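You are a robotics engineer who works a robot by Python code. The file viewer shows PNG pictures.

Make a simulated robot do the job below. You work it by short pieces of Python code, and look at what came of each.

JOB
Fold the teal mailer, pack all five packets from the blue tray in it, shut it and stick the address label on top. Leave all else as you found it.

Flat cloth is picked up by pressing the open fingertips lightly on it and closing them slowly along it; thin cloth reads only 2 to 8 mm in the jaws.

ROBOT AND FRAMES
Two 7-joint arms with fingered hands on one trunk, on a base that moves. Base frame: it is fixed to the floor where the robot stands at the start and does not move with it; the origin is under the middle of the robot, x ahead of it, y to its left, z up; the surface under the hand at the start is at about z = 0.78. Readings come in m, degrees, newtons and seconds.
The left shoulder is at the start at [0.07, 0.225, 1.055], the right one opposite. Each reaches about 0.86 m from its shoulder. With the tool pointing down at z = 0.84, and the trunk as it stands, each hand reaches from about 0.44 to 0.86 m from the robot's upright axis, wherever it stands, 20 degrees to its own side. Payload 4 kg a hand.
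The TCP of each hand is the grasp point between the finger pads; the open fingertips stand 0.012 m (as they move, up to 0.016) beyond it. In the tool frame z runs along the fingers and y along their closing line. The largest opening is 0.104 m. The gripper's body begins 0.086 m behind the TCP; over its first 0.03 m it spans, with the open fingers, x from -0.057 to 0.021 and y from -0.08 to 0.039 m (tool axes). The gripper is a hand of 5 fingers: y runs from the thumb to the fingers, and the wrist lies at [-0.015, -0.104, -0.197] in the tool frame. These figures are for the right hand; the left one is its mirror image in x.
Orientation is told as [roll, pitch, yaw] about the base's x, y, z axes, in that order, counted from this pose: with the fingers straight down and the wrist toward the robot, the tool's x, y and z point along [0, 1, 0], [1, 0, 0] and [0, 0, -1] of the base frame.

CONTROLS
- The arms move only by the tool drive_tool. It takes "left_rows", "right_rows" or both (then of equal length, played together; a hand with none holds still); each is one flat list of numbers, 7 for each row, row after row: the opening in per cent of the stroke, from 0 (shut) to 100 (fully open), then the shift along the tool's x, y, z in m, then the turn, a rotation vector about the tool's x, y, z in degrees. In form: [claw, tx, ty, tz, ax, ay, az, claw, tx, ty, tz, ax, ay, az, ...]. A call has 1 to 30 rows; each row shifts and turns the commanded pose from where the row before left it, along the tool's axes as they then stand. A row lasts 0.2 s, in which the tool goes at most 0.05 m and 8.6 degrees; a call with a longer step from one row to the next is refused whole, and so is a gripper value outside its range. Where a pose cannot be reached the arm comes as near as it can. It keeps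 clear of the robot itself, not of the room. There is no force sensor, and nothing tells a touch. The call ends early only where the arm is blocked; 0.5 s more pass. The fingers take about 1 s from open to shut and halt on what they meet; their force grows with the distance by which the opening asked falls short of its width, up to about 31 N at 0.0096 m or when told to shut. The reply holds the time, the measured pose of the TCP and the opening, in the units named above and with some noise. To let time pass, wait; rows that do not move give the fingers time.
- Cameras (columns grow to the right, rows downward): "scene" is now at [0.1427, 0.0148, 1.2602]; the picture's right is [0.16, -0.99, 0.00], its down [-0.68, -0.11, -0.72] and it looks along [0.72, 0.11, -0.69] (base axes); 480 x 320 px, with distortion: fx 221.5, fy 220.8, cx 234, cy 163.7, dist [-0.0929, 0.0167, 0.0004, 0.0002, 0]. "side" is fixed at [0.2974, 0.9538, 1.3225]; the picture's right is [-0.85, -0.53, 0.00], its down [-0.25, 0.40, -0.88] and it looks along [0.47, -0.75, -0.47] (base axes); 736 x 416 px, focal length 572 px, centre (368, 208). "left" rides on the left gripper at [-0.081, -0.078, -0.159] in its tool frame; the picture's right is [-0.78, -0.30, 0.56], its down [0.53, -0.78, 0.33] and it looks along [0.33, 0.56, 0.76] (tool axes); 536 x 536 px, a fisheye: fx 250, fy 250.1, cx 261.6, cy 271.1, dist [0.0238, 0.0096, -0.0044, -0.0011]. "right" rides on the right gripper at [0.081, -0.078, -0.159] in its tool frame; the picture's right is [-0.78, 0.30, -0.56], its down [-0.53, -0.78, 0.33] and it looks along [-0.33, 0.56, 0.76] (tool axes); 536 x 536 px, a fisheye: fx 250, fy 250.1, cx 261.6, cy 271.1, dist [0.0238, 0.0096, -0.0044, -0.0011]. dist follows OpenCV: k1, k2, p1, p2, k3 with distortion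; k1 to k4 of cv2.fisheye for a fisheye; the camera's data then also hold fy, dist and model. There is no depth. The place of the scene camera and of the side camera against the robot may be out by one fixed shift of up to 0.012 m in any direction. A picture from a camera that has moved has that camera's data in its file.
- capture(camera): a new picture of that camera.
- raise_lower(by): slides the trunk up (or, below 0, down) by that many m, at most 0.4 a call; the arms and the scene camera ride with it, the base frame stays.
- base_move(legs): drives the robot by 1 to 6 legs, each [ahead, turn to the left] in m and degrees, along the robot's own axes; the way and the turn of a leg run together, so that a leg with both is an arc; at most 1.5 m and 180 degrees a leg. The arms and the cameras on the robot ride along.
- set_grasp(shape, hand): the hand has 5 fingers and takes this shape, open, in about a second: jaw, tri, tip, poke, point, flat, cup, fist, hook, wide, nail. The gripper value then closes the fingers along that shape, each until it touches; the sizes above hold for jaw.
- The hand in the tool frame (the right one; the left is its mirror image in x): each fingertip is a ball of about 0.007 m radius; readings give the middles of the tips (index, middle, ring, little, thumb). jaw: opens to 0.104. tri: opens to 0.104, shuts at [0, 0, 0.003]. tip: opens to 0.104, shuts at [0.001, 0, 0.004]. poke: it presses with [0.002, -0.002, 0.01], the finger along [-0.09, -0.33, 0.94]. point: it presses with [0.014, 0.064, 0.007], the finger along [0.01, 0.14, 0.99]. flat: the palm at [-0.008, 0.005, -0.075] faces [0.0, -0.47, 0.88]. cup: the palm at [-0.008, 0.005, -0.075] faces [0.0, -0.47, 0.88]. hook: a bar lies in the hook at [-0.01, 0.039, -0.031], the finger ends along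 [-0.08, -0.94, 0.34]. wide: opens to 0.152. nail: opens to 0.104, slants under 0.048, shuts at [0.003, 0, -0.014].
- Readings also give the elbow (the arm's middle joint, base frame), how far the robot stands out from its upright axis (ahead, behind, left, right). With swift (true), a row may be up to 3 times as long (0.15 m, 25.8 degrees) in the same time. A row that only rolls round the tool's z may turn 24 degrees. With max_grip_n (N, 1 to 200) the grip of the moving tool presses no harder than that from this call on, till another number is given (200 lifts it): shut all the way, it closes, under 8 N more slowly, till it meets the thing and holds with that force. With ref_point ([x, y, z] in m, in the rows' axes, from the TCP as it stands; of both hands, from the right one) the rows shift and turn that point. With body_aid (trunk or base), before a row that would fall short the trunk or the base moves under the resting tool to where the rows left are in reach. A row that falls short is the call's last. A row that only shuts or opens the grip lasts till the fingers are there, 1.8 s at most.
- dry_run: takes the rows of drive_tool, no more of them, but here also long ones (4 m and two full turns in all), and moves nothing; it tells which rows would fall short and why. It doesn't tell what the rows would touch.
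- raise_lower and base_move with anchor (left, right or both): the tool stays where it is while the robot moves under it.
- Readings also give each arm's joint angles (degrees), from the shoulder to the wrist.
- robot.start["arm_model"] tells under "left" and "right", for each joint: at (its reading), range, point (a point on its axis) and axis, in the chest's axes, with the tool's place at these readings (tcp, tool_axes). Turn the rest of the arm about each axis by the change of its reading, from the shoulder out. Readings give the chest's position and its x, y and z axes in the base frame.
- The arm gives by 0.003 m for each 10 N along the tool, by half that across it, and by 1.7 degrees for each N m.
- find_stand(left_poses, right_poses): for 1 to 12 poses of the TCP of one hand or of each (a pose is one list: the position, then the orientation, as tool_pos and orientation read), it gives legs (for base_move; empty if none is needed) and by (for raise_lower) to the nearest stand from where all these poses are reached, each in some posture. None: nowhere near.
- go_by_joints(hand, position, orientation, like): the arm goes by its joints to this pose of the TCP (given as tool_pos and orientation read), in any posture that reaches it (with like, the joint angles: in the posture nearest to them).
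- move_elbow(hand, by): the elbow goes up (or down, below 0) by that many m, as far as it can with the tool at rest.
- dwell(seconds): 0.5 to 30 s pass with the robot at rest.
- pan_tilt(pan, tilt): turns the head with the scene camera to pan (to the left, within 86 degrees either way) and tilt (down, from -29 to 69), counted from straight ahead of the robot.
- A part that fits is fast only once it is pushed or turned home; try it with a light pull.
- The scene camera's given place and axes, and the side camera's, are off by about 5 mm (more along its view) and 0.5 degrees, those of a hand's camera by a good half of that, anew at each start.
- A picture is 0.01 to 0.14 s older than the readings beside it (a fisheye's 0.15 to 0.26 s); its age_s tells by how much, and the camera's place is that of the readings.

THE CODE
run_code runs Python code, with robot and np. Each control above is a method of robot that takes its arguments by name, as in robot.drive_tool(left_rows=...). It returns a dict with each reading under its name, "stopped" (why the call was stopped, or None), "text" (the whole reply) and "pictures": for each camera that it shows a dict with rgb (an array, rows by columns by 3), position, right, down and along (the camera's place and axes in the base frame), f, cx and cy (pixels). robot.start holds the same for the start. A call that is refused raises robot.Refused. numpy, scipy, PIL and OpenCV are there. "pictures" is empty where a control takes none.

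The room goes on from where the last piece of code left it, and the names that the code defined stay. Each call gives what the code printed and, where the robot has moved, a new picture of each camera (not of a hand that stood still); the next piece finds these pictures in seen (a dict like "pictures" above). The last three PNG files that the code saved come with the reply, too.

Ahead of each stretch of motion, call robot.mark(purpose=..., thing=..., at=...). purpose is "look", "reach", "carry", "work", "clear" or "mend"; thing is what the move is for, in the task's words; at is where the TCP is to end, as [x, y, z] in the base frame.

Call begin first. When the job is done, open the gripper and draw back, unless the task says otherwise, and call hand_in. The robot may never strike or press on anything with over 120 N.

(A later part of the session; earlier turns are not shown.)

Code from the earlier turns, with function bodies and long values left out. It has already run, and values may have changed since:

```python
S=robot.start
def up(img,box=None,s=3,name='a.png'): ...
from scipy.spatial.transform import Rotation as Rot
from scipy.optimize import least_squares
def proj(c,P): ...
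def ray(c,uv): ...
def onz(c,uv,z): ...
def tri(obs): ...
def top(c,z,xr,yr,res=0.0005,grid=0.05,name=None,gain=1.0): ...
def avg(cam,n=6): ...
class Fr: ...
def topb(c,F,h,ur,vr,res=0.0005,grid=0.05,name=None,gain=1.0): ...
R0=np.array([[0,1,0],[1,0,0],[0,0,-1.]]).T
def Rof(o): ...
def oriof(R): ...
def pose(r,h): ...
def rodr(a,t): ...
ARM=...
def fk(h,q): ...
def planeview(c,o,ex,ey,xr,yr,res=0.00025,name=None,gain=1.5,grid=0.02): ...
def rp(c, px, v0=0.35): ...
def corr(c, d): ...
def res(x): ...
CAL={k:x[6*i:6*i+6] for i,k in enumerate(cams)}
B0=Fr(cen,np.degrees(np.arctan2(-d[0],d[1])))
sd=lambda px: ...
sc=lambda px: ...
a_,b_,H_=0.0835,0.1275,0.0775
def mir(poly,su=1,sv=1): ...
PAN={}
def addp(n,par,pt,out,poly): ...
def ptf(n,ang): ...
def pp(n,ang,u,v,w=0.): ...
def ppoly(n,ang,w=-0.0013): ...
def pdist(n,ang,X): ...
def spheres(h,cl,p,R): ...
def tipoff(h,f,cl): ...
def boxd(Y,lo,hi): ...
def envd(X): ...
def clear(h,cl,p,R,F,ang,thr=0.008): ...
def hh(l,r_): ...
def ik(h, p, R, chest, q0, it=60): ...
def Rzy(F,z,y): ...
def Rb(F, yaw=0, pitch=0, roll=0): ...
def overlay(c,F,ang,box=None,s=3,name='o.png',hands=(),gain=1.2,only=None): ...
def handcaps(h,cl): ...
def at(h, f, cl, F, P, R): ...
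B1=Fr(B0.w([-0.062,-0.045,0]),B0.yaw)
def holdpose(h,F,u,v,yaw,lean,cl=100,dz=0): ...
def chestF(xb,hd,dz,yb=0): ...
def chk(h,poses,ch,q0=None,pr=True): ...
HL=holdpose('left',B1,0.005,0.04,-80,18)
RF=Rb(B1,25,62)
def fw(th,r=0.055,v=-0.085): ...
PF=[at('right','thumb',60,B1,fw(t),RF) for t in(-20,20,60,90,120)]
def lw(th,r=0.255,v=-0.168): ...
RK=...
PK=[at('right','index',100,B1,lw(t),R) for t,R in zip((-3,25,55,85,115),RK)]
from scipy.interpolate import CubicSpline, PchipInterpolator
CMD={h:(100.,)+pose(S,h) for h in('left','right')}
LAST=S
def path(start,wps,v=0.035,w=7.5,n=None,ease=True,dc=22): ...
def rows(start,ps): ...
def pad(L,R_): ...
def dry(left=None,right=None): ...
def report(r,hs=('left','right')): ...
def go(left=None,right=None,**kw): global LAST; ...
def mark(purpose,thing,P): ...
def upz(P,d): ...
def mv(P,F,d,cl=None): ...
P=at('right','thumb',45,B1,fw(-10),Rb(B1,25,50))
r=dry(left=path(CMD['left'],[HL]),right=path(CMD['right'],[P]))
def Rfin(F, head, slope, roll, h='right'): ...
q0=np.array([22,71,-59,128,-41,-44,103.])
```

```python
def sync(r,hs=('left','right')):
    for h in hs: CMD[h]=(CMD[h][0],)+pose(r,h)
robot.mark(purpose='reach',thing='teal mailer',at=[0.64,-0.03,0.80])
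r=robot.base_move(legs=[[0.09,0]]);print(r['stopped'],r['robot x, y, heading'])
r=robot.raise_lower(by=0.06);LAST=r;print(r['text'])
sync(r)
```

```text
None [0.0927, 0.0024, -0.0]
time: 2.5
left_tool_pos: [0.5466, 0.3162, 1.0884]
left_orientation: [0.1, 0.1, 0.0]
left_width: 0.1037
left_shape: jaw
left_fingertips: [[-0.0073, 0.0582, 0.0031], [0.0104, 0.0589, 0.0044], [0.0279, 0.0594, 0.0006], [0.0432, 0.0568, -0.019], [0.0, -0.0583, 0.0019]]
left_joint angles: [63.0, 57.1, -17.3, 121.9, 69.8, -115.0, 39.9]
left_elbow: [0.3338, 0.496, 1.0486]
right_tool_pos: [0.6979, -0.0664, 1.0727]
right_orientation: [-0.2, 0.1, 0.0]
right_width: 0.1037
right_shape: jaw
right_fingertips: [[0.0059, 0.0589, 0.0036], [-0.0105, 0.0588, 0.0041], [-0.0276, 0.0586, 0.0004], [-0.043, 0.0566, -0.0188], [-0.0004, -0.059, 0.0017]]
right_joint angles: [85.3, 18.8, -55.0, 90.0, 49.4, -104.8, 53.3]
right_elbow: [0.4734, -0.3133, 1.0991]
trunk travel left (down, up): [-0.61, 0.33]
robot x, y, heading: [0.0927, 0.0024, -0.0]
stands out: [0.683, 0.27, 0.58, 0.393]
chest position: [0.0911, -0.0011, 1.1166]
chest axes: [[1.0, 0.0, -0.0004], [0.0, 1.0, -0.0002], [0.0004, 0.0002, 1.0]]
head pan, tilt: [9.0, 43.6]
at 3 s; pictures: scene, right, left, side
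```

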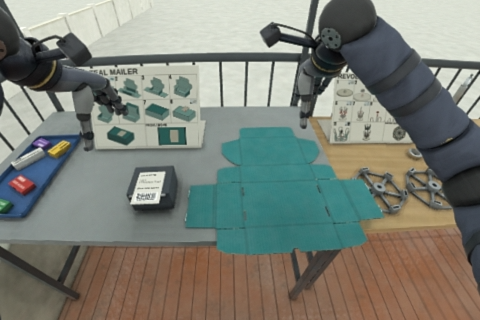

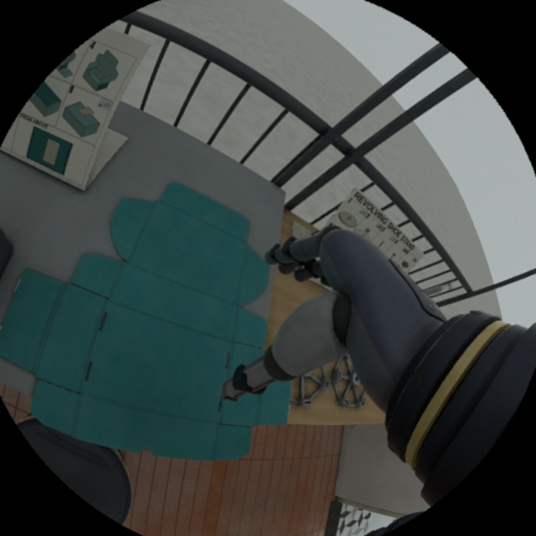

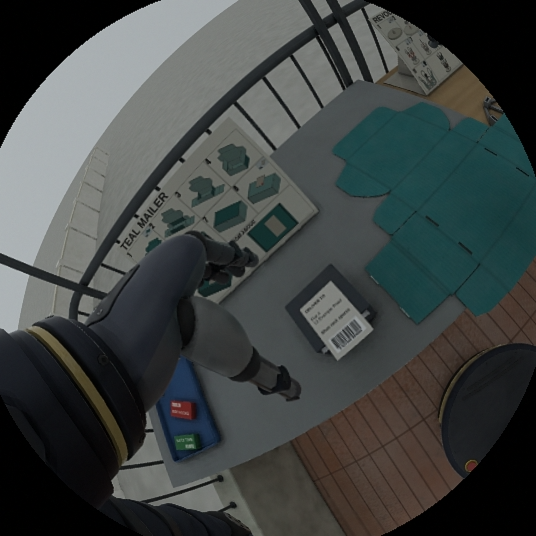

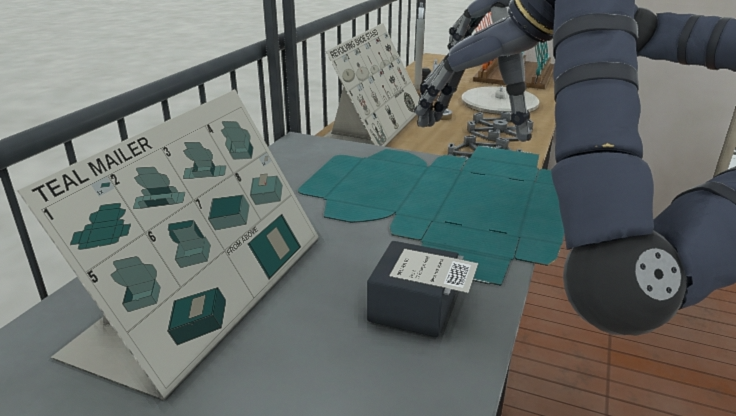

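```python
def look(cs=('scene','side','left','right'),n=3): return {k:corr(avg(k,n),CAL[k]) for k in cs}
C1=look()
CMD['left']=(100.,np.array([0.5468,0.3158,1.089]),Rof([0,0,0]));CMD['right']=(100.,np.array([0.6975,-0.0672,1.0733]),Rof([0,0,0]))
def holdpose(h,F,u,v,yaw,lean,cl=100,dz=0):
    s=1 if h=='left' else -1
    def mk(pt): return F.R@Rot.from_euler('z',yaw,degrees=True).as_matrix()@Rot.from_euler('y',pt,degrees=True).as_matrix()@Rot.from_euler('x',s*lean,degrees=True).as_matrix()@R0
    def low(R): return min((R@tipoff(h,f,cl))[2] for f in('index','middle','ring')),(R@tipoff(h,'thumb',cl))[2]
    pt=min(np.arange(-12,12,0.05),key=lambda t:abs(np.subtract(*low(mk(t)))));R=mk(pt)
    return (cl,F.w([u,v,0])+[0,0,0.007-low(R)[0]+dz],R)
HL=holdpose('left',B0,0.005,0.04,-85,15)
print(clear('left',*HL,B0,dict(F=120),0.02))
RF=Rb(B0,15,46)
def scan(L,R_,F,ang,step=2):
    if L and R_: L,R_=pad(L,R_)
    n=len(L or R_)
    for i in list(range(0,n,step))+[n-1]:
        an=ang[i] if isinstance(ang,list) else ang
        l=L[i] if L else CMD['left'];r_=R_[i] if R_ else CMD['right']
        print(i,clear('left',*l,F,an) if L else '',clear('right',*r_,F,an) if R_ else '',hh(l,r_))
Pu=at('right','thumb',50,B0,[-0.150,-0.085,-0.030],RF)
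Rp=path(CMD['right'],[mv(Pu,B0,[-0.03,0,0.10]),mv(Pu,B0,[-0.025,0,0.015]),Pu],v=0.04)
Lp=path(CMD['left'],[upz(HL,0.09),upz(HL,0.008)],v=0.04,n=len(Rp))
scan(Lp,Rp,B0,{});r=dry(Lp,Rp)
def chest(r=None):
    r=r or LAST;ax=np.array(r['chest axes']);return Fr(r['chest position'],np.degrees(np.arctan2(ax[0][1],ax[0][0])))
chk('right',Rp[::3],chest(),LAST['right_joint angles']);chk('left',Lp[::3],chest(),LAST['left_joint angles']);
```

```text
['base:indexT -0', 'F:thumbP 9', 'table:indexT 1']
0 [] [] cam-cam 190
2 [] [] cam-cam 181
4 [] [] indexP-indexP 210
6 [] [] indexT-indexT 186
8 [] [] indexT-indexT 173
10 [] [] indexT-indexT 162
12 [] [] indexT-indexM 157
14 [] ['F:thumbM 4'] indexT-indexM 130
16 [] ['F:thumbM 4'] indexM-indexT 110
17 ['base:indexT 8'] ['F:thumbM 4'] indexP-indexT 99
right hand would fall short: row 6, 7, 8, 9, 10, 11 (row 6: joint 4 at its end (1 is at the shoulder); short by 0.028 m and 5.0 degrees; another posture of the arm reaches the last pose; with body_aid the robot looks for a place from which the rows are in reach)
left fingertips at the last pose, as now bent (base frame): [[0.667, -0.089, 0.798], [0.684, -0.085, 0.801], [0.699, -0.082, 0.809], [0.707, -0.076, 0.832], [0.639, 0.024, 0.798]]
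right fingertips at the last pose, as now bent (base frame): [[0.583, -0.152, 0.818], [0.592, -0.166, 0.818], [0.597, -0.183, 0.821], [0.59, -0.203, 0.833], [0.512, -0.194, 0.735]]
   [  80.   27.  -53.  106.   47. -101.   56.] err 0 mm 0 deg elbow [ 0.46 -0.36  1.07]
   [ 58.  51. -48. 138.  35. -79.  58.] err 0 mm 0 deg elbow [ 0.35 -0.47  1.01]
   [ 74.  81. -94. 142.  -9. -32.  92.] err 15 mm 6 deg elbow [ 0.23 -0.55  1.1 ]
   [  59.   82. -102.  142.  -52.  -42.  114.] err 1 mm 0 deg elbow [ 0.22 -0.55  1.08]
   [  50.   74. -106.  130.  -67.  -48.  124.] err 0 mm 0 deg elbow [ 0.24 -0.54  1.04]
   [  65.   52.  -22.  122.   69. -113.   37.] err 0 mm 0 deg elbow [0.36 0.48 1.05]
   [  68.   38.  -33.  119.   64. -104.   24.] err 0 mm 0 deg elbow [0.41 0.42 1.03]
   [ 67.  28. -41. 112.  61. -95.   8.] err 0 mm 0 deg elbow [0.44 0.37 1.02]
   [ 65.  21. -48. 104.  59. -86.  -5.] err 0 mm 0 deg elbow [0.45 0.33 1.  ]
   [ 61.  18. -53.  97.  57. -78. -14.] err 0 mm 0 deg elbow [0.45 0.31 0.98]
   [ 56.  18. -56.  95.  53. -71. -18.] err 0 mm 0 deg elbow [0.43 0.31 0.95]
at 3 s; pictures: scene, side
```

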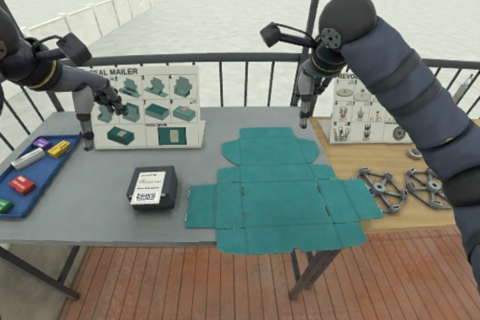

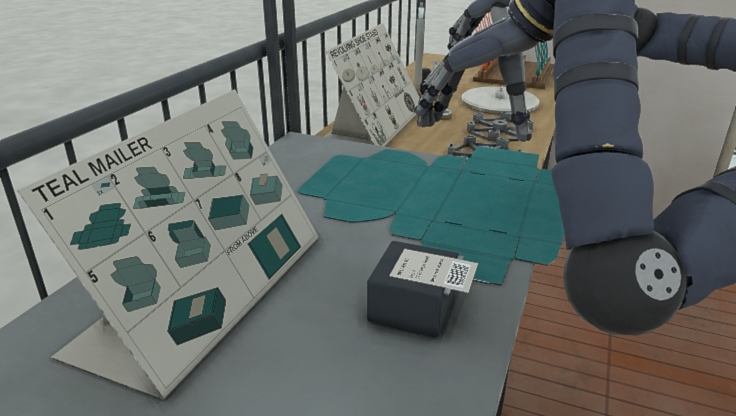

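```python
for yaw,pit in[(30,50),(40,52),(50,55)]:
    RF=Rb(B0,yaw,pit)
    Pu=at('right','thumb',50,B0,[-0.150,-0.085,-0.028],RF)
    Pm=at('right','thumb',70,B0,[-0.17,-0.10,0.08],Rb(B0,yaw*0.8,pit*0.6))
    Rp=path(CMD['right'],[Pm,mv(Pu,B0,[-0.025,-0.005,0.012]),Pu],v=0.04)
    Pf=[at('right','thumb',50,B0,fw(t,0.062),RF) for t in(10,30,50,70,90,110,120)]
    print(yaw,pit,clear('right',*Pu,B0,{}),[clear('right',*P,B0,dict(F=t),-0.001) for P,t in zip(Pf,(10,30,50,70,90,110,120))],hh(HL,Pf[-1]))
    chk('right',Rp[2::3]+Pf[::3],chest(),LAST['right_joint angles'])
    print(robot.dry_run(right_rows=rows(CMD['right'],Rp+Pf))['text'].split('\n')[0])
```

```text
30 50 ['F:thumbM 4'] [['F:thumbM -9'], ['F:thumbM -4'], [], [], [], [], []] palm-indexT 50
   [ 68.  43. -49. 122.  53. -89.  46.] err 0 mm 0 deg elbow [ 0.4  -0.44  1.03]
   [ 46.  70. -50. 137.  45. -50.  42.] err 0 mm 0 deg elbow [ 0.26 -0.53  1.04]
   [-10.  68. -19. 132.  19. -12.  36.] err 0 mm 0 deg elbow [ 0.16 -0.53  0.99]
   [-11.  55. -26. 114.  12.  13.  28.] err 0 mm 0 deg elbow [ 0.14 -0.49  0.92]
   [-10.  57. -24. 118.  13.   9.  30.] err 0 mm 0 deg elbow [ 0.15 -0.5   0.93]
   [  2.  61. -28. 121.  17.   2.  35.] err 0 mm 0 deg elbow [ 0.18 -0.51  0.95]
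   [ 19.  58. -41. 113.  18.   1.  37.] err 0 mm 0 deg elbow [ 0.23 -0.5   0.95]
every row is in reach
40 52 ['F:thumbP 2'] [['F:thumbM -10'], ['F:thumbM -4'], [], [], [], [], []] palm-indexT 47
   [ 68.  42. -49. 120.  54. -89.  43.] err 0 mm 0 deg elbow [ 0.4  -0.44  1.03]
   [ 48.  68. -48. 134.  54. -51.  33.] err 0 mm 0 deg elbow [ 0.27 -0.53  1.04]
   [ 20.  80. -45. 132.  35.  -9.  32.] err 0 mm 0 deg elbow [ 0.2  -0.55  1.05]
   [  4.  70. -47. 113.  30.  28.  18.] err 0 mm 0 deg elbow [ 0.18 -0.53  0.99]
   [ 11.  68. -50. 112.  27.  24.  23.] err 0 mm 0 deg elbow [ 0.2  -0.53  0.98]
   [ 22.  69. -52. 114.  26.  18.  32.] err 0 mm 0 deg elbow [ 0.22 -0.53  1.  ]
   [ 36.  63. -62. 106.  21.  17.  40.] err 0 mm 0 deg elbow [ 0.27 -0.51  0.99]
every row is in reach
50 55 ['F:thumbP -1', 'eFR:thumbP 6'] [['F:thumbM -10'], ['F:thumbM -5'], [], [], [], [], []] palm-indexT 47
   [ 70.  40. -48. 118.  56. -89.  42.] err 0 mm 0 deg elbow [ 0.41 -0.43  1.04]
   [ 50.  64. -44. 132.  61. -55.  26.] err 0 mm 0 deg elbow [ 0.29 -0.52  1.03]
   [ 36.  80. -55. 130.  78. -13.  -7.] err 0 mm 0 deg elbow [ 0.21 -0.55  1.07]
   [ 37.  76. -80. 112.  30.  34.  25.] err 0 mm 0 deg elbow [ 0.22 -0.54  1.04]
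   [ 39.  70. -81. 104.  28.  39.  27.] err 0 mm 0 deg elbow [ 0.25 -0.53  1.01]
   [ 47.  70. -80. 106.  26.  34.  36.] err 0 mm 0 deg elbow [ 0.26 -0.53  1.03]
   [ 53.  63. -82.  97.  22.  34.  43.] err 0 mm 0 deg elbow [ 0.3  -0.51  1.02]
every row is in reach
at 3 s; pictures: scene, side
```

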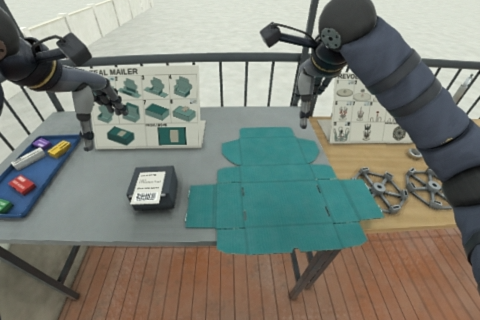

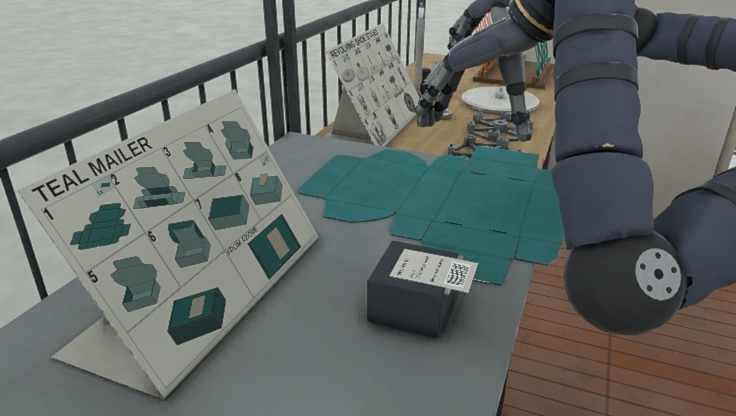

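```python
RF=Rb(B0,30,50)
Pu=at('right','thumb',50,B0,[-0.152,-0.085,-0.026],RF)
Pm=at('right','thumb',70,B0,[-0.17,-0.10,0.08],Rb(B0,24,30))
Rp=path(CMD['right'],[Pm,mv(Pu,B0,[-0.025,-0.005,0.012]),Pu],v=0.04)
Lp=path(CMD['left'],[upz(HL,0.09),upz(HL,0.008)],v=0.04,n=len(Rp))
mark('reach','teal mailer: base and front wall',Pu)
r=go(Lp,Rp);print(r['left_fingertips'],r['right_fingertips'],r['chest position'])
```

```text
t 6.8 rows 18
left pos [ 0.6545 -0.03    0.801 ] err mm [-1.3  2.2  1.3] rot 0.1 w 0.1037 q [ 56.  20. -66.  92.  53. -60. -16.] elb [0.4245, 0.3251, 0.9469]
right pos [ 0.54   -0.1729  0.7839] err mm [-2.   0.3  0.9] rot 0.1 w 0.0526 q [-16.  48. -16. 115. -26.  14.  63.] elb [0.1155, -0.4665, 0.8931]
[[-0.0073, 0.0582, 0.0031], [0.0104, 0.0589, 0.0044], [0.0279, 0.0594, 0.0006], [0.0432, 0.0568, -0.019], [0.0, -0.0583, 0.0019]] [[0.0058, 0.0333, 0.0038], [-0.0111, 0.034, 0.004], [-0.0264, 0.0342, -0.0004], [-0.0423, 0.0365, -0.0127], [0.0001, -0.0342, 0.0031]] [0.0921, -0.0001, 1.1144]
at 7 s; pictures: scene, right, left, side
```

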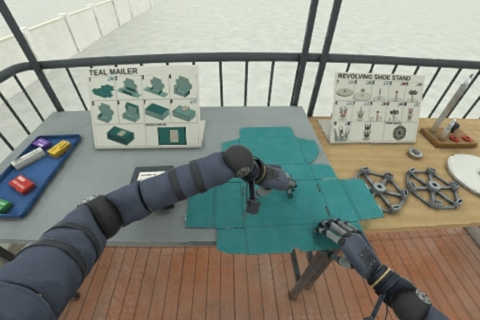

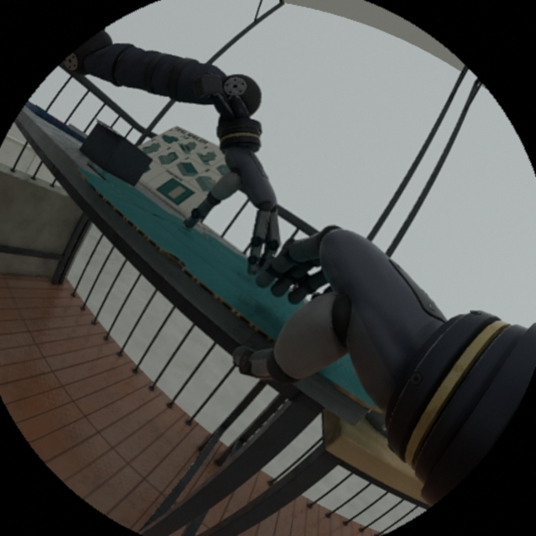

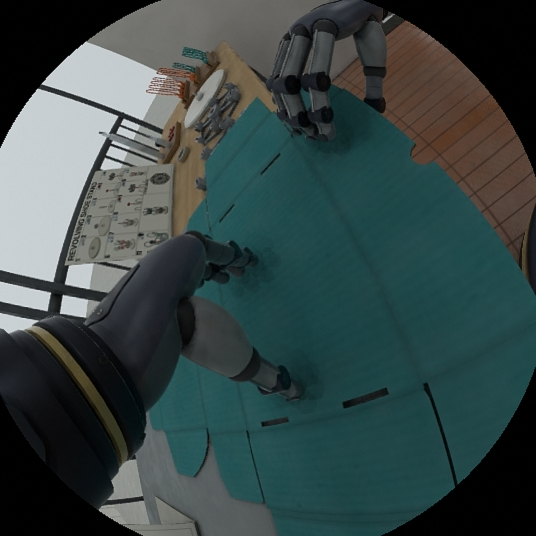

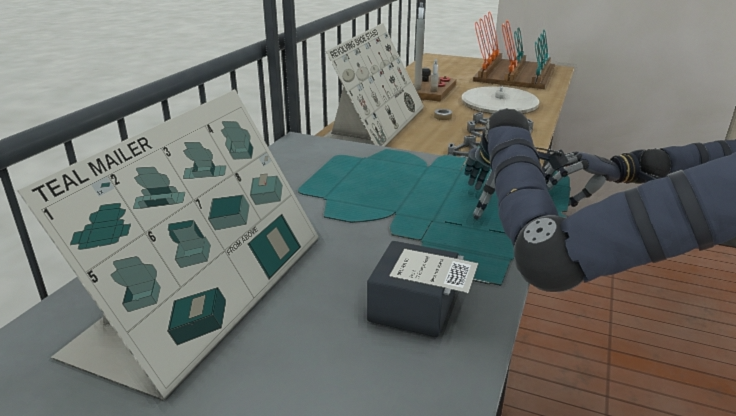

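```python
def hands(r=None):
    r=r or LAST
    return [(h,min(100,r[h+'_width']/0.1037*100),)+pose(r,h) for h in('left','right')]
C2=look()
overlay(C2['left'],B0,{},None,2.4,'o1.png',hands(),gain=1.7)
overlay(C2['right'],B0,{},(50,60,430,460),3.2,'o2.png',hands(),gain=2.0);
```

```text
at 7 s; pictures: o1.png, o2.png
```

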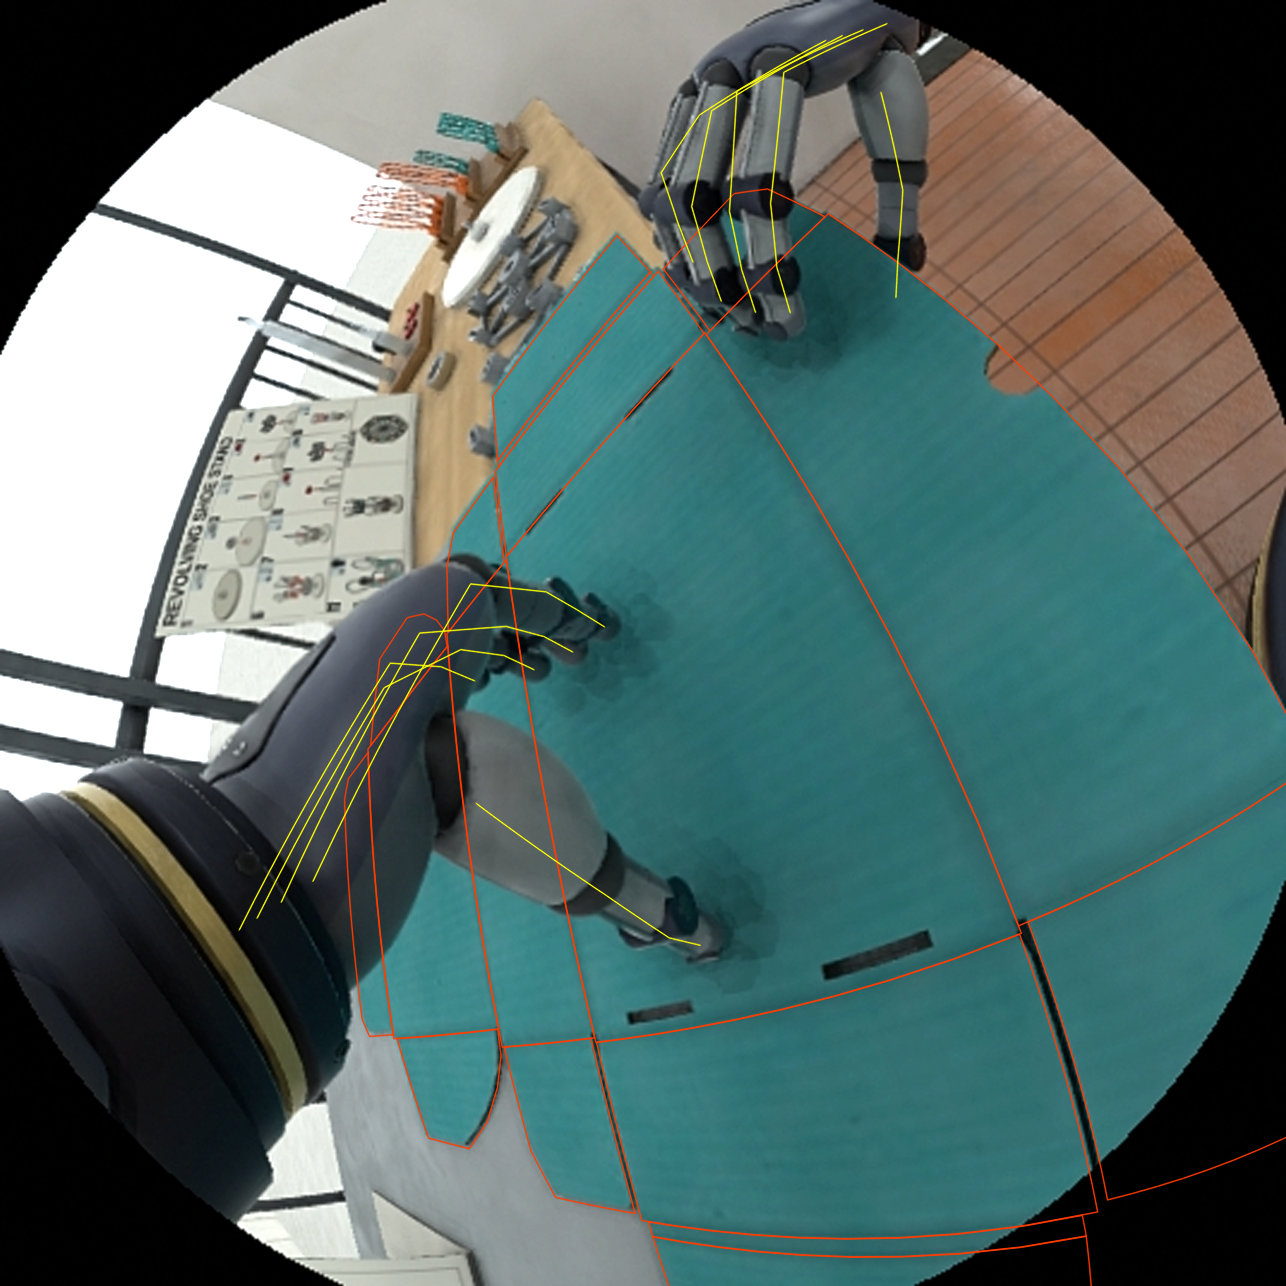

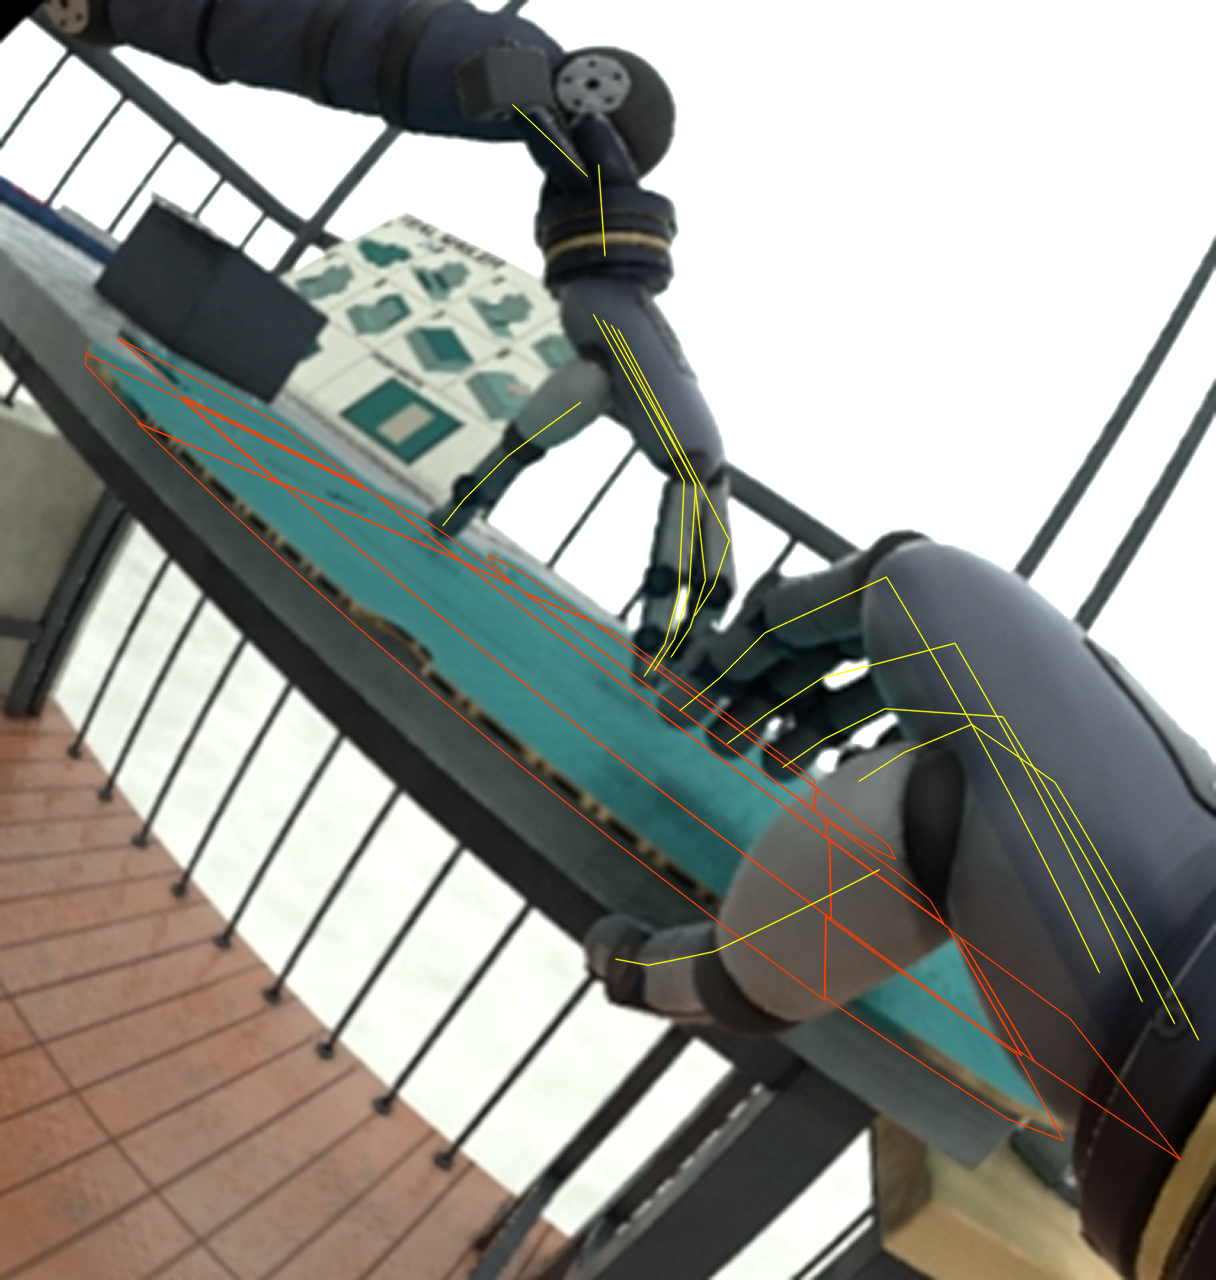

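```python
mark('work','teal mailer: hold the base down',HL)
r=go(left=[upz(HL,0.003),upz(HL,-0.001),upz(HL,-0.003)]);print(r['left_fingertips'],HL[1])
```

```text
t 7.5 rows 3
left pos [ 0.6556 -0.031   0.7921] err mm [-0.2  1.2  3.4] rot 0.0 w 0.1038 q [ 55.  20. -66.  91.  53. -59. -16.] elb [0.4248, 0.3211, 0.9433]
right pos [ 0.5397 -0.1727  0.7842] err mm [-2.3  0.5  1.2] rot 0.1 w 0.0526 q [-16.  48. -16. 115. -26.  14.  63.] elb [0.1155, -0.4665, 0.8931]
[[-0.0073, 0.0582, 0.0031], [0.0104, 0.0589, 0.0044], [0.0279, 0.0594, 0.0006], [0.0432, 0.0568, -0.019], [0.0011, -0.06, -0.0001]] [ 0.6558 -0.0322  0.7917]
at 7 s; pictures: scene, left, side
```

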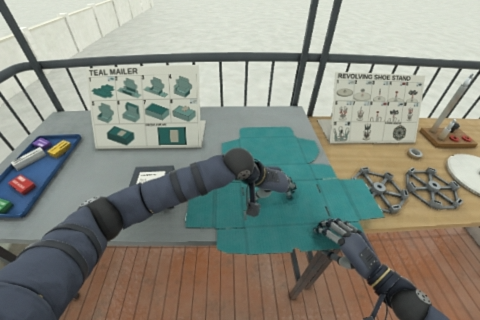

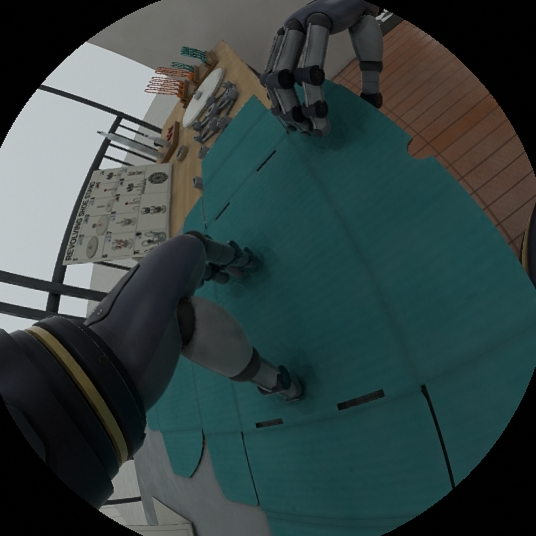

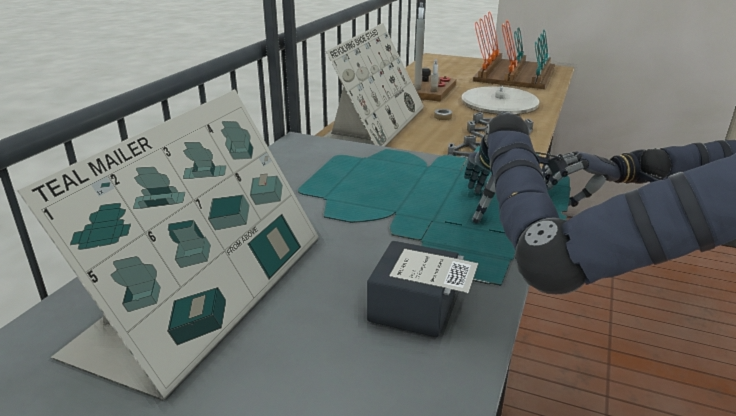

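```python
B0.o[2]=0.7828
Pf=[at('right','thumb',50,B0,fw(t,r_),RF) for t,r_ in((-3,0.067),(10,0.065),(24,0.063),(38,0.061),(52,0.06),(66,0.06),(80,0.06),(92,0.06),(103,0.06),(111,0.06),(115,0.06))]
mark('work','teal mailer: front wall',Pf[-1])
r=go(right=Pf);print(r['left_fingertips'],r['right_fingertips'])
```

```text
t 10.1 rows 11
left pos [ 0.6575 -0.0326  0.793 ] err mm [ 1.7 -0.4  4.3] rot 0.3 w 0.098 q [ 56.  20. -66.  91.  53. -59. -16.] elb [0.4251, 0.3235, 0.9437]
right pos [ 0.6251 -0.1566  0.8671] err mm [-1.3 -0.8  0.2] rot 0.2 w 0.049 q [ 16.  59. -38. 115. -18.   1.  73.] elb [0.2262, -0.5044, 0.9432]
[[-0.0076, 0.0561, 0.0025], [0.0104, 0.0589, 0.0044], [0.0279, 0.0594, 0.0006], [0.0432, 0.0568, -0.019], [-0.002, -0.0591, 0.0017]] [[0.0058, 0.0333, 0.0038], [-0.0111, 0.034, 0.004], [-0.0264, 0.0342, -0.0004], [-0.0423, 0.0365, -0.0127], [0.0016, -0.0299, 0.0029]]
at 10 s; pictures: scene, right, left, side
```

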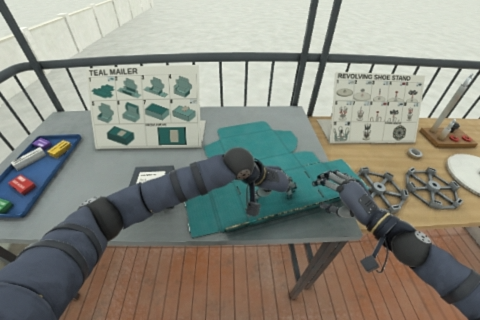

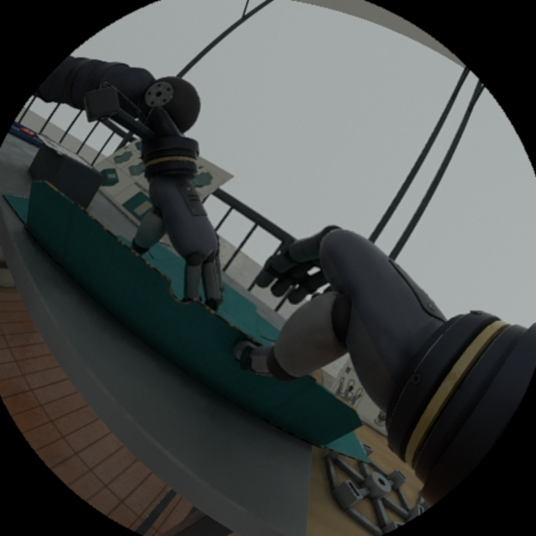

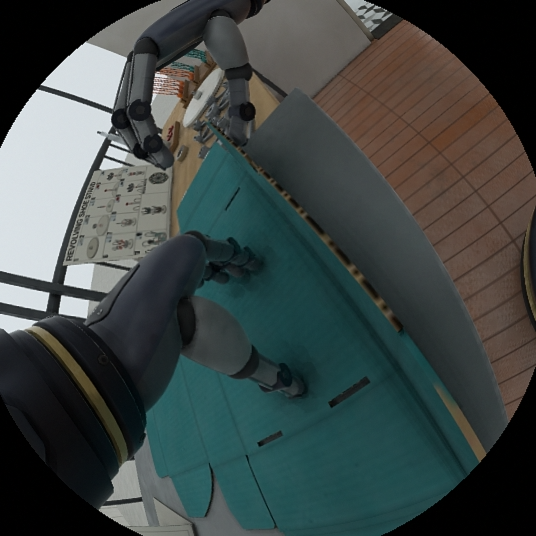

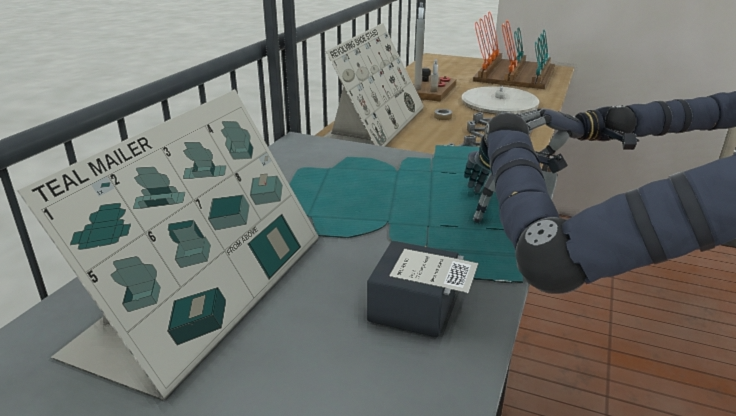

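```python
from scipy.ndimage import map_coordinates, gaussian_filter
def robot_spheres(r=None):
    r=r or LAST;X=[];RR=[]
    for h,cl,p,R in hands(r):
        x,rr,_=spheres(h,cl,p,R);X.append(x[::2]);RR.append(rr[::2]+0.003)
        pts=chest(r).w(fk(h,r[h+'_joint angles'])[2])
        for a,b,rad in((pts[1],pts[3],0.065),(pts[3],pts[5],0.055)):
            X.append(np.linspace(a,b,14));RR.append(np.full(14,rad))
    return np.concatenate(X),np.concatenate(RR)
def edge_samples(step=0.008,only=None):
    out=[]
    for n,p in PAN.items():
        if n[0]=='t' or (only and n not in only): continue
        P=p['poly']
        for a,b in zip(P,np.roll(P,-1,0)):
            L=np.linalg.norm(b-a);m=max(1,int(L/step))
            if p['par'] is not None:
                o=np.cross([0,0,1.],p['ax'])[:2]
                if abs((a-p['pt'][:2])@o)<1e-3 and abs((b-p['pt'][:2])@o)<1e-3 and n[0]!='i': continue
            for s in (np.arange(m)+0.5)/m: out.append((n,np.r_[a+(b-a)*s,-0.0008],np.r_[(b-a)/L,0]))
    return out
def espts(ES,F,ang):
    T={n:ptf(n,ang) for n in PAN}
    P=np.array([T[n][0]@p+T[n][1] for n,p,d in ES]);D=np.array([T[n][0]@d for n,p,d in ES])
    return F.w(P),D@F.R.T
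def visible(c,F,ang,P,SP):
    o=c['position'];d=P-o;L=np.linalg.norm(d,axis=1);d=d/L[:,None];vis=np.ones(len(P),bool)
    X,r=SP;keep=np.linalg.norm(X-o,axis=1)>r+0.004;X=X[keep];r=r[keep]
    t=d@(X-o).T;dd=((X-o)**2).sum(1)-t**2;vis&=~((dd<r**2)&(t>0)&(t<L[:,None]+0.005)).any(1)
    for n in PAN:
        R,t=ptf(n,ang);ol=(F.l(o)-t)@R;dl=d@F.R@R;s=(-0.0013-ol[2])/np.where(abs(dl[:,2])<1e-9,1e-9,dl[:,2]);Y=ol+dl*s[:,None]
        Pp=PAN[n]['poly'];E=np.roll(Pp,-1,0)-Pp;D=Y[:,None,:2]-Pp;cr=E[:,0]*D[...,1]-E[:,1]*D[...,0];ins=(cr>=0).all(1)|(cr<=0).all(1)
        vis&=~(ins&(s>0)&(s<L-0.008))
    for s in np.linspace(0.7,0.99,15): vis&=envd(o+d*(L*s)[:,None])['printer']>0.002
    uv=proj(c,P);H,W=c['rgb'].shape[:2];vis&=(uv[:,0]>6)&(uv[:,0]<W-6)&(uv[:,1]>6)&(uv[:,1]<H-6)
    if c.get('model')=='fisheye': vis&=np.hypot(uv[:,0]-268,uv[:,1]-268)<285
    return vis
def fit(C,F,ang,free=(),rng=(10,6,4,3,2),fixpose=False,only=None,verbose=True,tilt=False):
    ES=edge_samples(only=only);SP=robot_spheres();ang=dict(ang);free=list(free)
    G={}
    for k,c in C.items():
        im=np.log(c['rgb'].astype(float)+12);G[k]=[gaussian_filter(im[...,j],0.6) for j in range(3)]
    def mk(x):
        Fx=Fr([x[0],x[1],F.o[2]],x[2]) if not fixpose else F
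        a=dict(ang);a.update({n:v for n,v in zip(free,x[3:])});return Fx,a
    x=np.r_[F.o[:2],F.yaw,[ang.get(n,0) for n in free]];x00=x.copy()
    for R_ in rng:
        Fx,a=mk(x);P,D=espts(ES,Fx,a);M=[]
        for k,c in C.items():
            v=np.where(visible(c,Fx,a,P,SP))[0]
            if not len(v): continue
            uv=proj(c,P[v]);t=proj(c,P[v]+D[v]*0.001)-uv;t/=np.linalg.norm(t,axis=1,keepdims=True)+1e-9;nn=np.c_[-t[:,1],t[:,0]]
            RR=R_*(0.6 if k=='scene' else 1);ss=np.arange(-RR-0.5,RR+0.51,0.25)
            g=0
            for j in range(3):
                I=np.mean([map_coordinates(G[k][j],[(uv[:,None,1]+nn[:,None,1]*ss+t[:,None,1]*e),(uv[:,None,0]+nn[:,None,0]*ss+t[:,None,0]*e)],order=1) for e in(-1.5,0,1.5)],0)
                g=g+(I[:,4:]-I[:,:-4])**2
            g=np.sqrt(g);s2=ss[2:-2];gs=np.minimum(g,0.25)**0.7*np.exp(-(s2/RR)**2*0.7)+g*0.02;i=gs.argmax(1);gm=g[np.arange(len(v)),i];ok=gm>0.04
            M.append((k,v[ok],(uv+nn*s2[i][:,None])[ok],nn[ok],np.minimum(gm[ok]/0.15,1)))
        def f(x):
            Fx,a=mk(x);P,_=espts(ES,Fx,a)
            return np.r_[np.concatenate([((proj(C[k],P[v])-uv)*nn).sum(1)*w for k,v,uv,nn,w in M]),(x-x00)*np.r_[20,20,0.03,[0.03]*len(free)]]
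        s=least_squares(f,x,loss='soft_l1' if R_>4 else 'cauchy',f_scale=max(0.7,R_/5),x_scale=np.r_[0.001,0.001,0.3,[1]*len(free)],max_nfev=12);x=s.x
    Fx,a=mk(x)
    if verbose: print('fit',Fx.o,'yaw %.1f'%Fx.yaw,{n:round(a[n],1) for n in free},'med res %.2f'%np.median(abs(s.fun)),{k:len(v) for k,v,*_ in M})
    return Fx,a
C=look()
sF=onz(C['left'],(350,392),0.7828)[0];sB=onz(C['left'],(270,438),0.7828)[0]
yw=np.degrees(np.arctan2(*(sB-sF)[[1,0]]));Ft=Fr((sF+sB)/2,yw);Ft=Fr(Ft.w([0,-0.122,0]),yw);print(Ft.o,yw,np.linalg.norm(sB-sF))
BF,ANG=fit(C,Ft,dict(F=90),['F','eFL','eFR'])
overlay(C['left'],BF,ANG,(100,40,536,536),2.2,'o1.png',gain=1.7)
overlay(C['right'],BF,ANG,(0,60,430,500),2.4,'o2.png',gain=2.0)
overlay(C['side'],BF,ANG,(260,90,620,330),3,'o3.png');
```

```text
[ 0.6865 -0.0631  0.7828] 25.02127998533352 0.0848916045448164
fit [ 0.6943 -0.0576  0.7828] yaw 26.2 {'F': np.float64(82.1), 'eFL': np.float64(-0.5), 'eFR': np.float64(-5.9)} med res 0.21 {'scene': 334, 'side': 380, 'left': 289, 'right': 165}
at 19 s; pictures: o1.png, o2.png, o3.png
```

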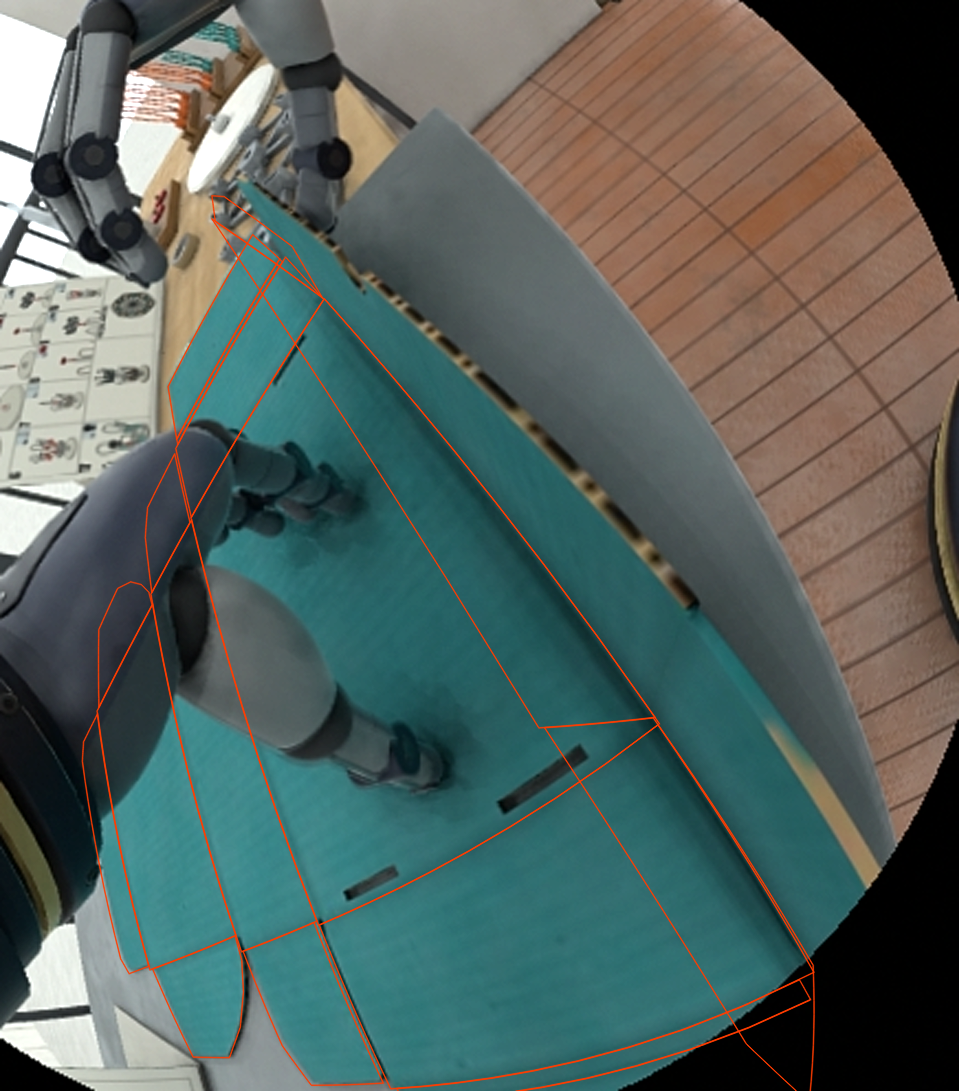

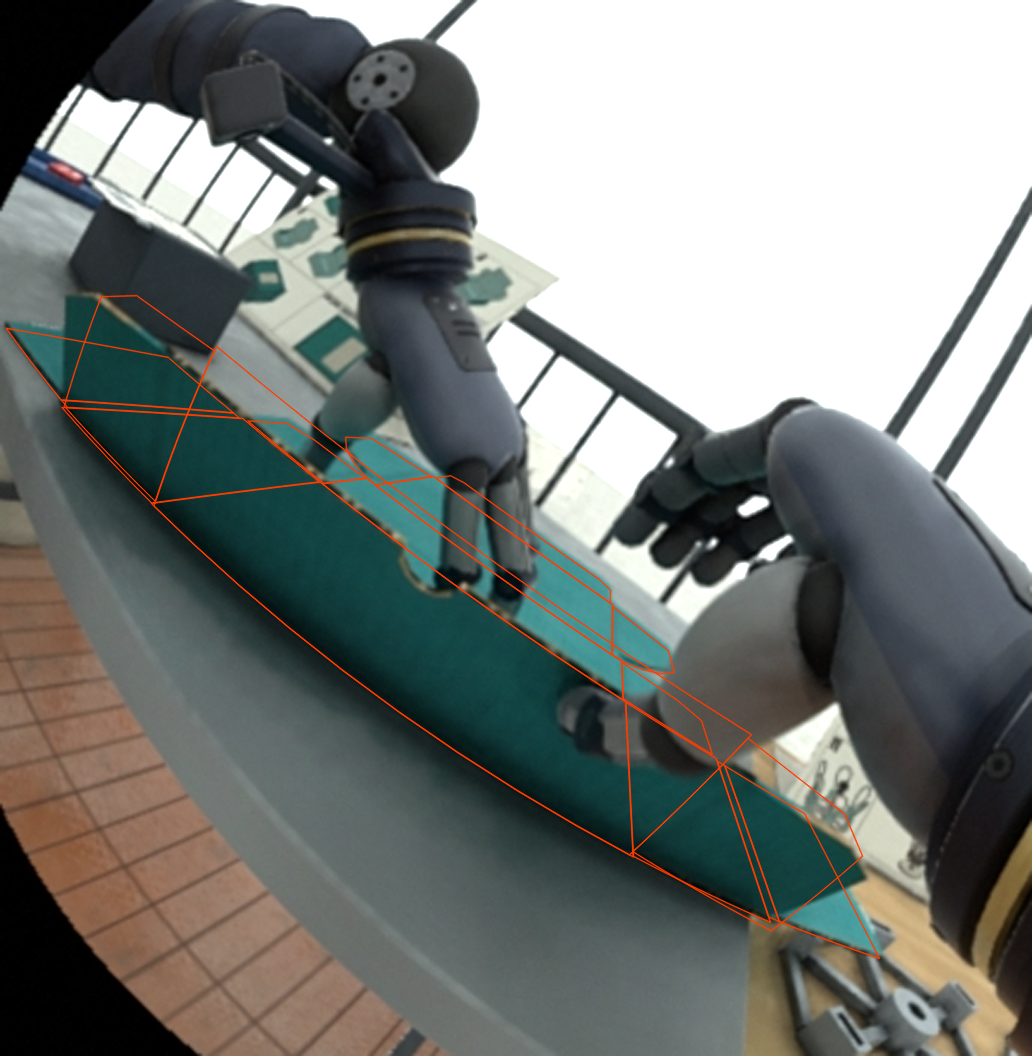

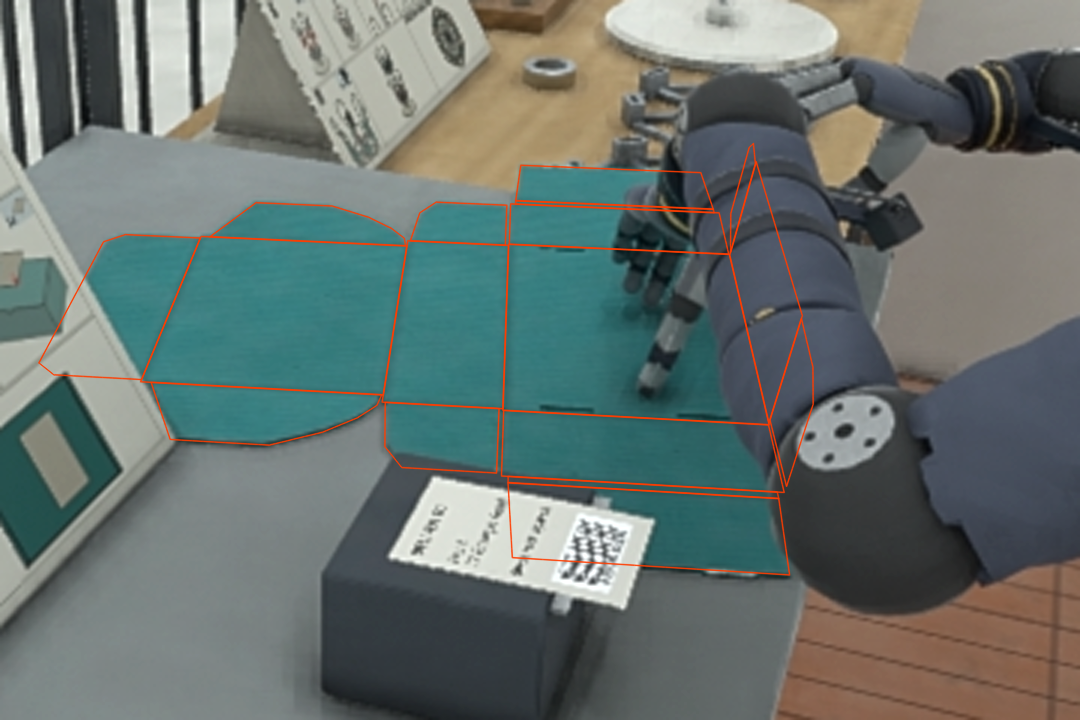

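```python
BF,ANG=fit(C,BF,dict(F=65),['F'])
print(BF.l(LAST['right_tool_pos']+pose(LAST,'right')[1]@LAST['right_fingertips'][4]))
HL=holdpose('left',BF,0.012,0.05,-85,10,cl=50)
print(clear('left',*HL,BF,dict(F=125),0.03))
Rw=at('right','thumb',50,BF,fw(30,0.066,-0.06),Rb(BF,25,50))
Lp=path(CMD['left'],[CMD['left'][:1]+(CMD['left'][1]+[0,0,0.001],CMD['left'][2],0.001),upz(CMD['left'],0.018),upz(HL,0.014),upz(HL,0.004)],v=0.02)
Rp=path(CMD['right'],[at('right','thumb',50,BF,fw(48,0.062,-0.058),RF),Rw],v=0.015)
scan(Lp,Rp,BF,dict(F=35),3)
mark('mend','teal mailer: hold the base anew',HL)
r=go(Lp,Rp);print(r['left_fingertips'],r['right_fingertips'])
C=look(n=2)
for a0 in(20,35,50): fit(C,BF,dict(F=a0),['F'])
```

```text
fit [ 0.6945 -0.0575  0.7828] yaw 26.2 {'F': np.float64(63.3)} med res 0.21 {'scene': 344, 'side': 379, 'left': 351, 'right': 258}
[-0.1228 -0.0613  0.0595]
['base:thumbT -0', 'F:thumbP 17', 'table:thumbT 3']
0 ['base:indexT -4', 'table:indexT -1'] ['F:thumbM 0'] palm-indexT 46
3 [] ['F:thumbM 4'] palm-indexT 89
4 ['base:thumbT 4', 'table:thumbT 7'] ['F:thumbM 4'] palm-indexT 92
t 20.5 rows 5
left pos [ 0.6838 -0.0063  0.7977] err mm [0.6 1.  0.4] rot 0.1 w 0.0563 q [ 56.  21. -63.  88.  50. -61.  -4.] elb [0.4282, 0.3257, 0.9476]
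right pos [ 0.6029 -0.1592  0.837 ] err mm [-0.4  0.7  2.4] rot 0.1 w 0.0515 q [ 12.  58. -36. 108. -21.  18.  73.] elb [0.2164, -0.5011, 0.9388]
[[-0.0066, 0.0336, 0.0044], [0.0113, 0.0358, 0.0038], [0.0267, 0.0355, -0.001], [0.0417, 0.0363, -0.0123], [-0.0001, -0.0366, 0.0033]] [[0.0058, 0.0333, 0.0038], [-0.0111, 0.034, 0.004], [-0.0264, 0.0342, -0.0004], [-0.0423, 0.0365, -0.0127], [0.0001, -0.0326, 0.0033]]
fit [ 0.6997 -0.0534  0.7828] yaw 26.6 {'F': np.float64(22.0)} med res 0.21 {'scene': 381, 'side': 359, 'left': 333, 'right': 375}
fit [ 0.7002 -0.0532  0.7828] yaw 26.6 {'F': np.float64(34.4)} med res 0.21 {'scene': 384, 'side': 358, 'left': 339, 'right': 324}
fit [ 0.6996 -0.0534  0.7828] yaw 26.6 {'F': np.float64(41.3)} med res 0.20 {'scene': 386, 'side': 358, 'left': 342, 'right': 268}
at 20 s; pictures: scene, right, left, side
```

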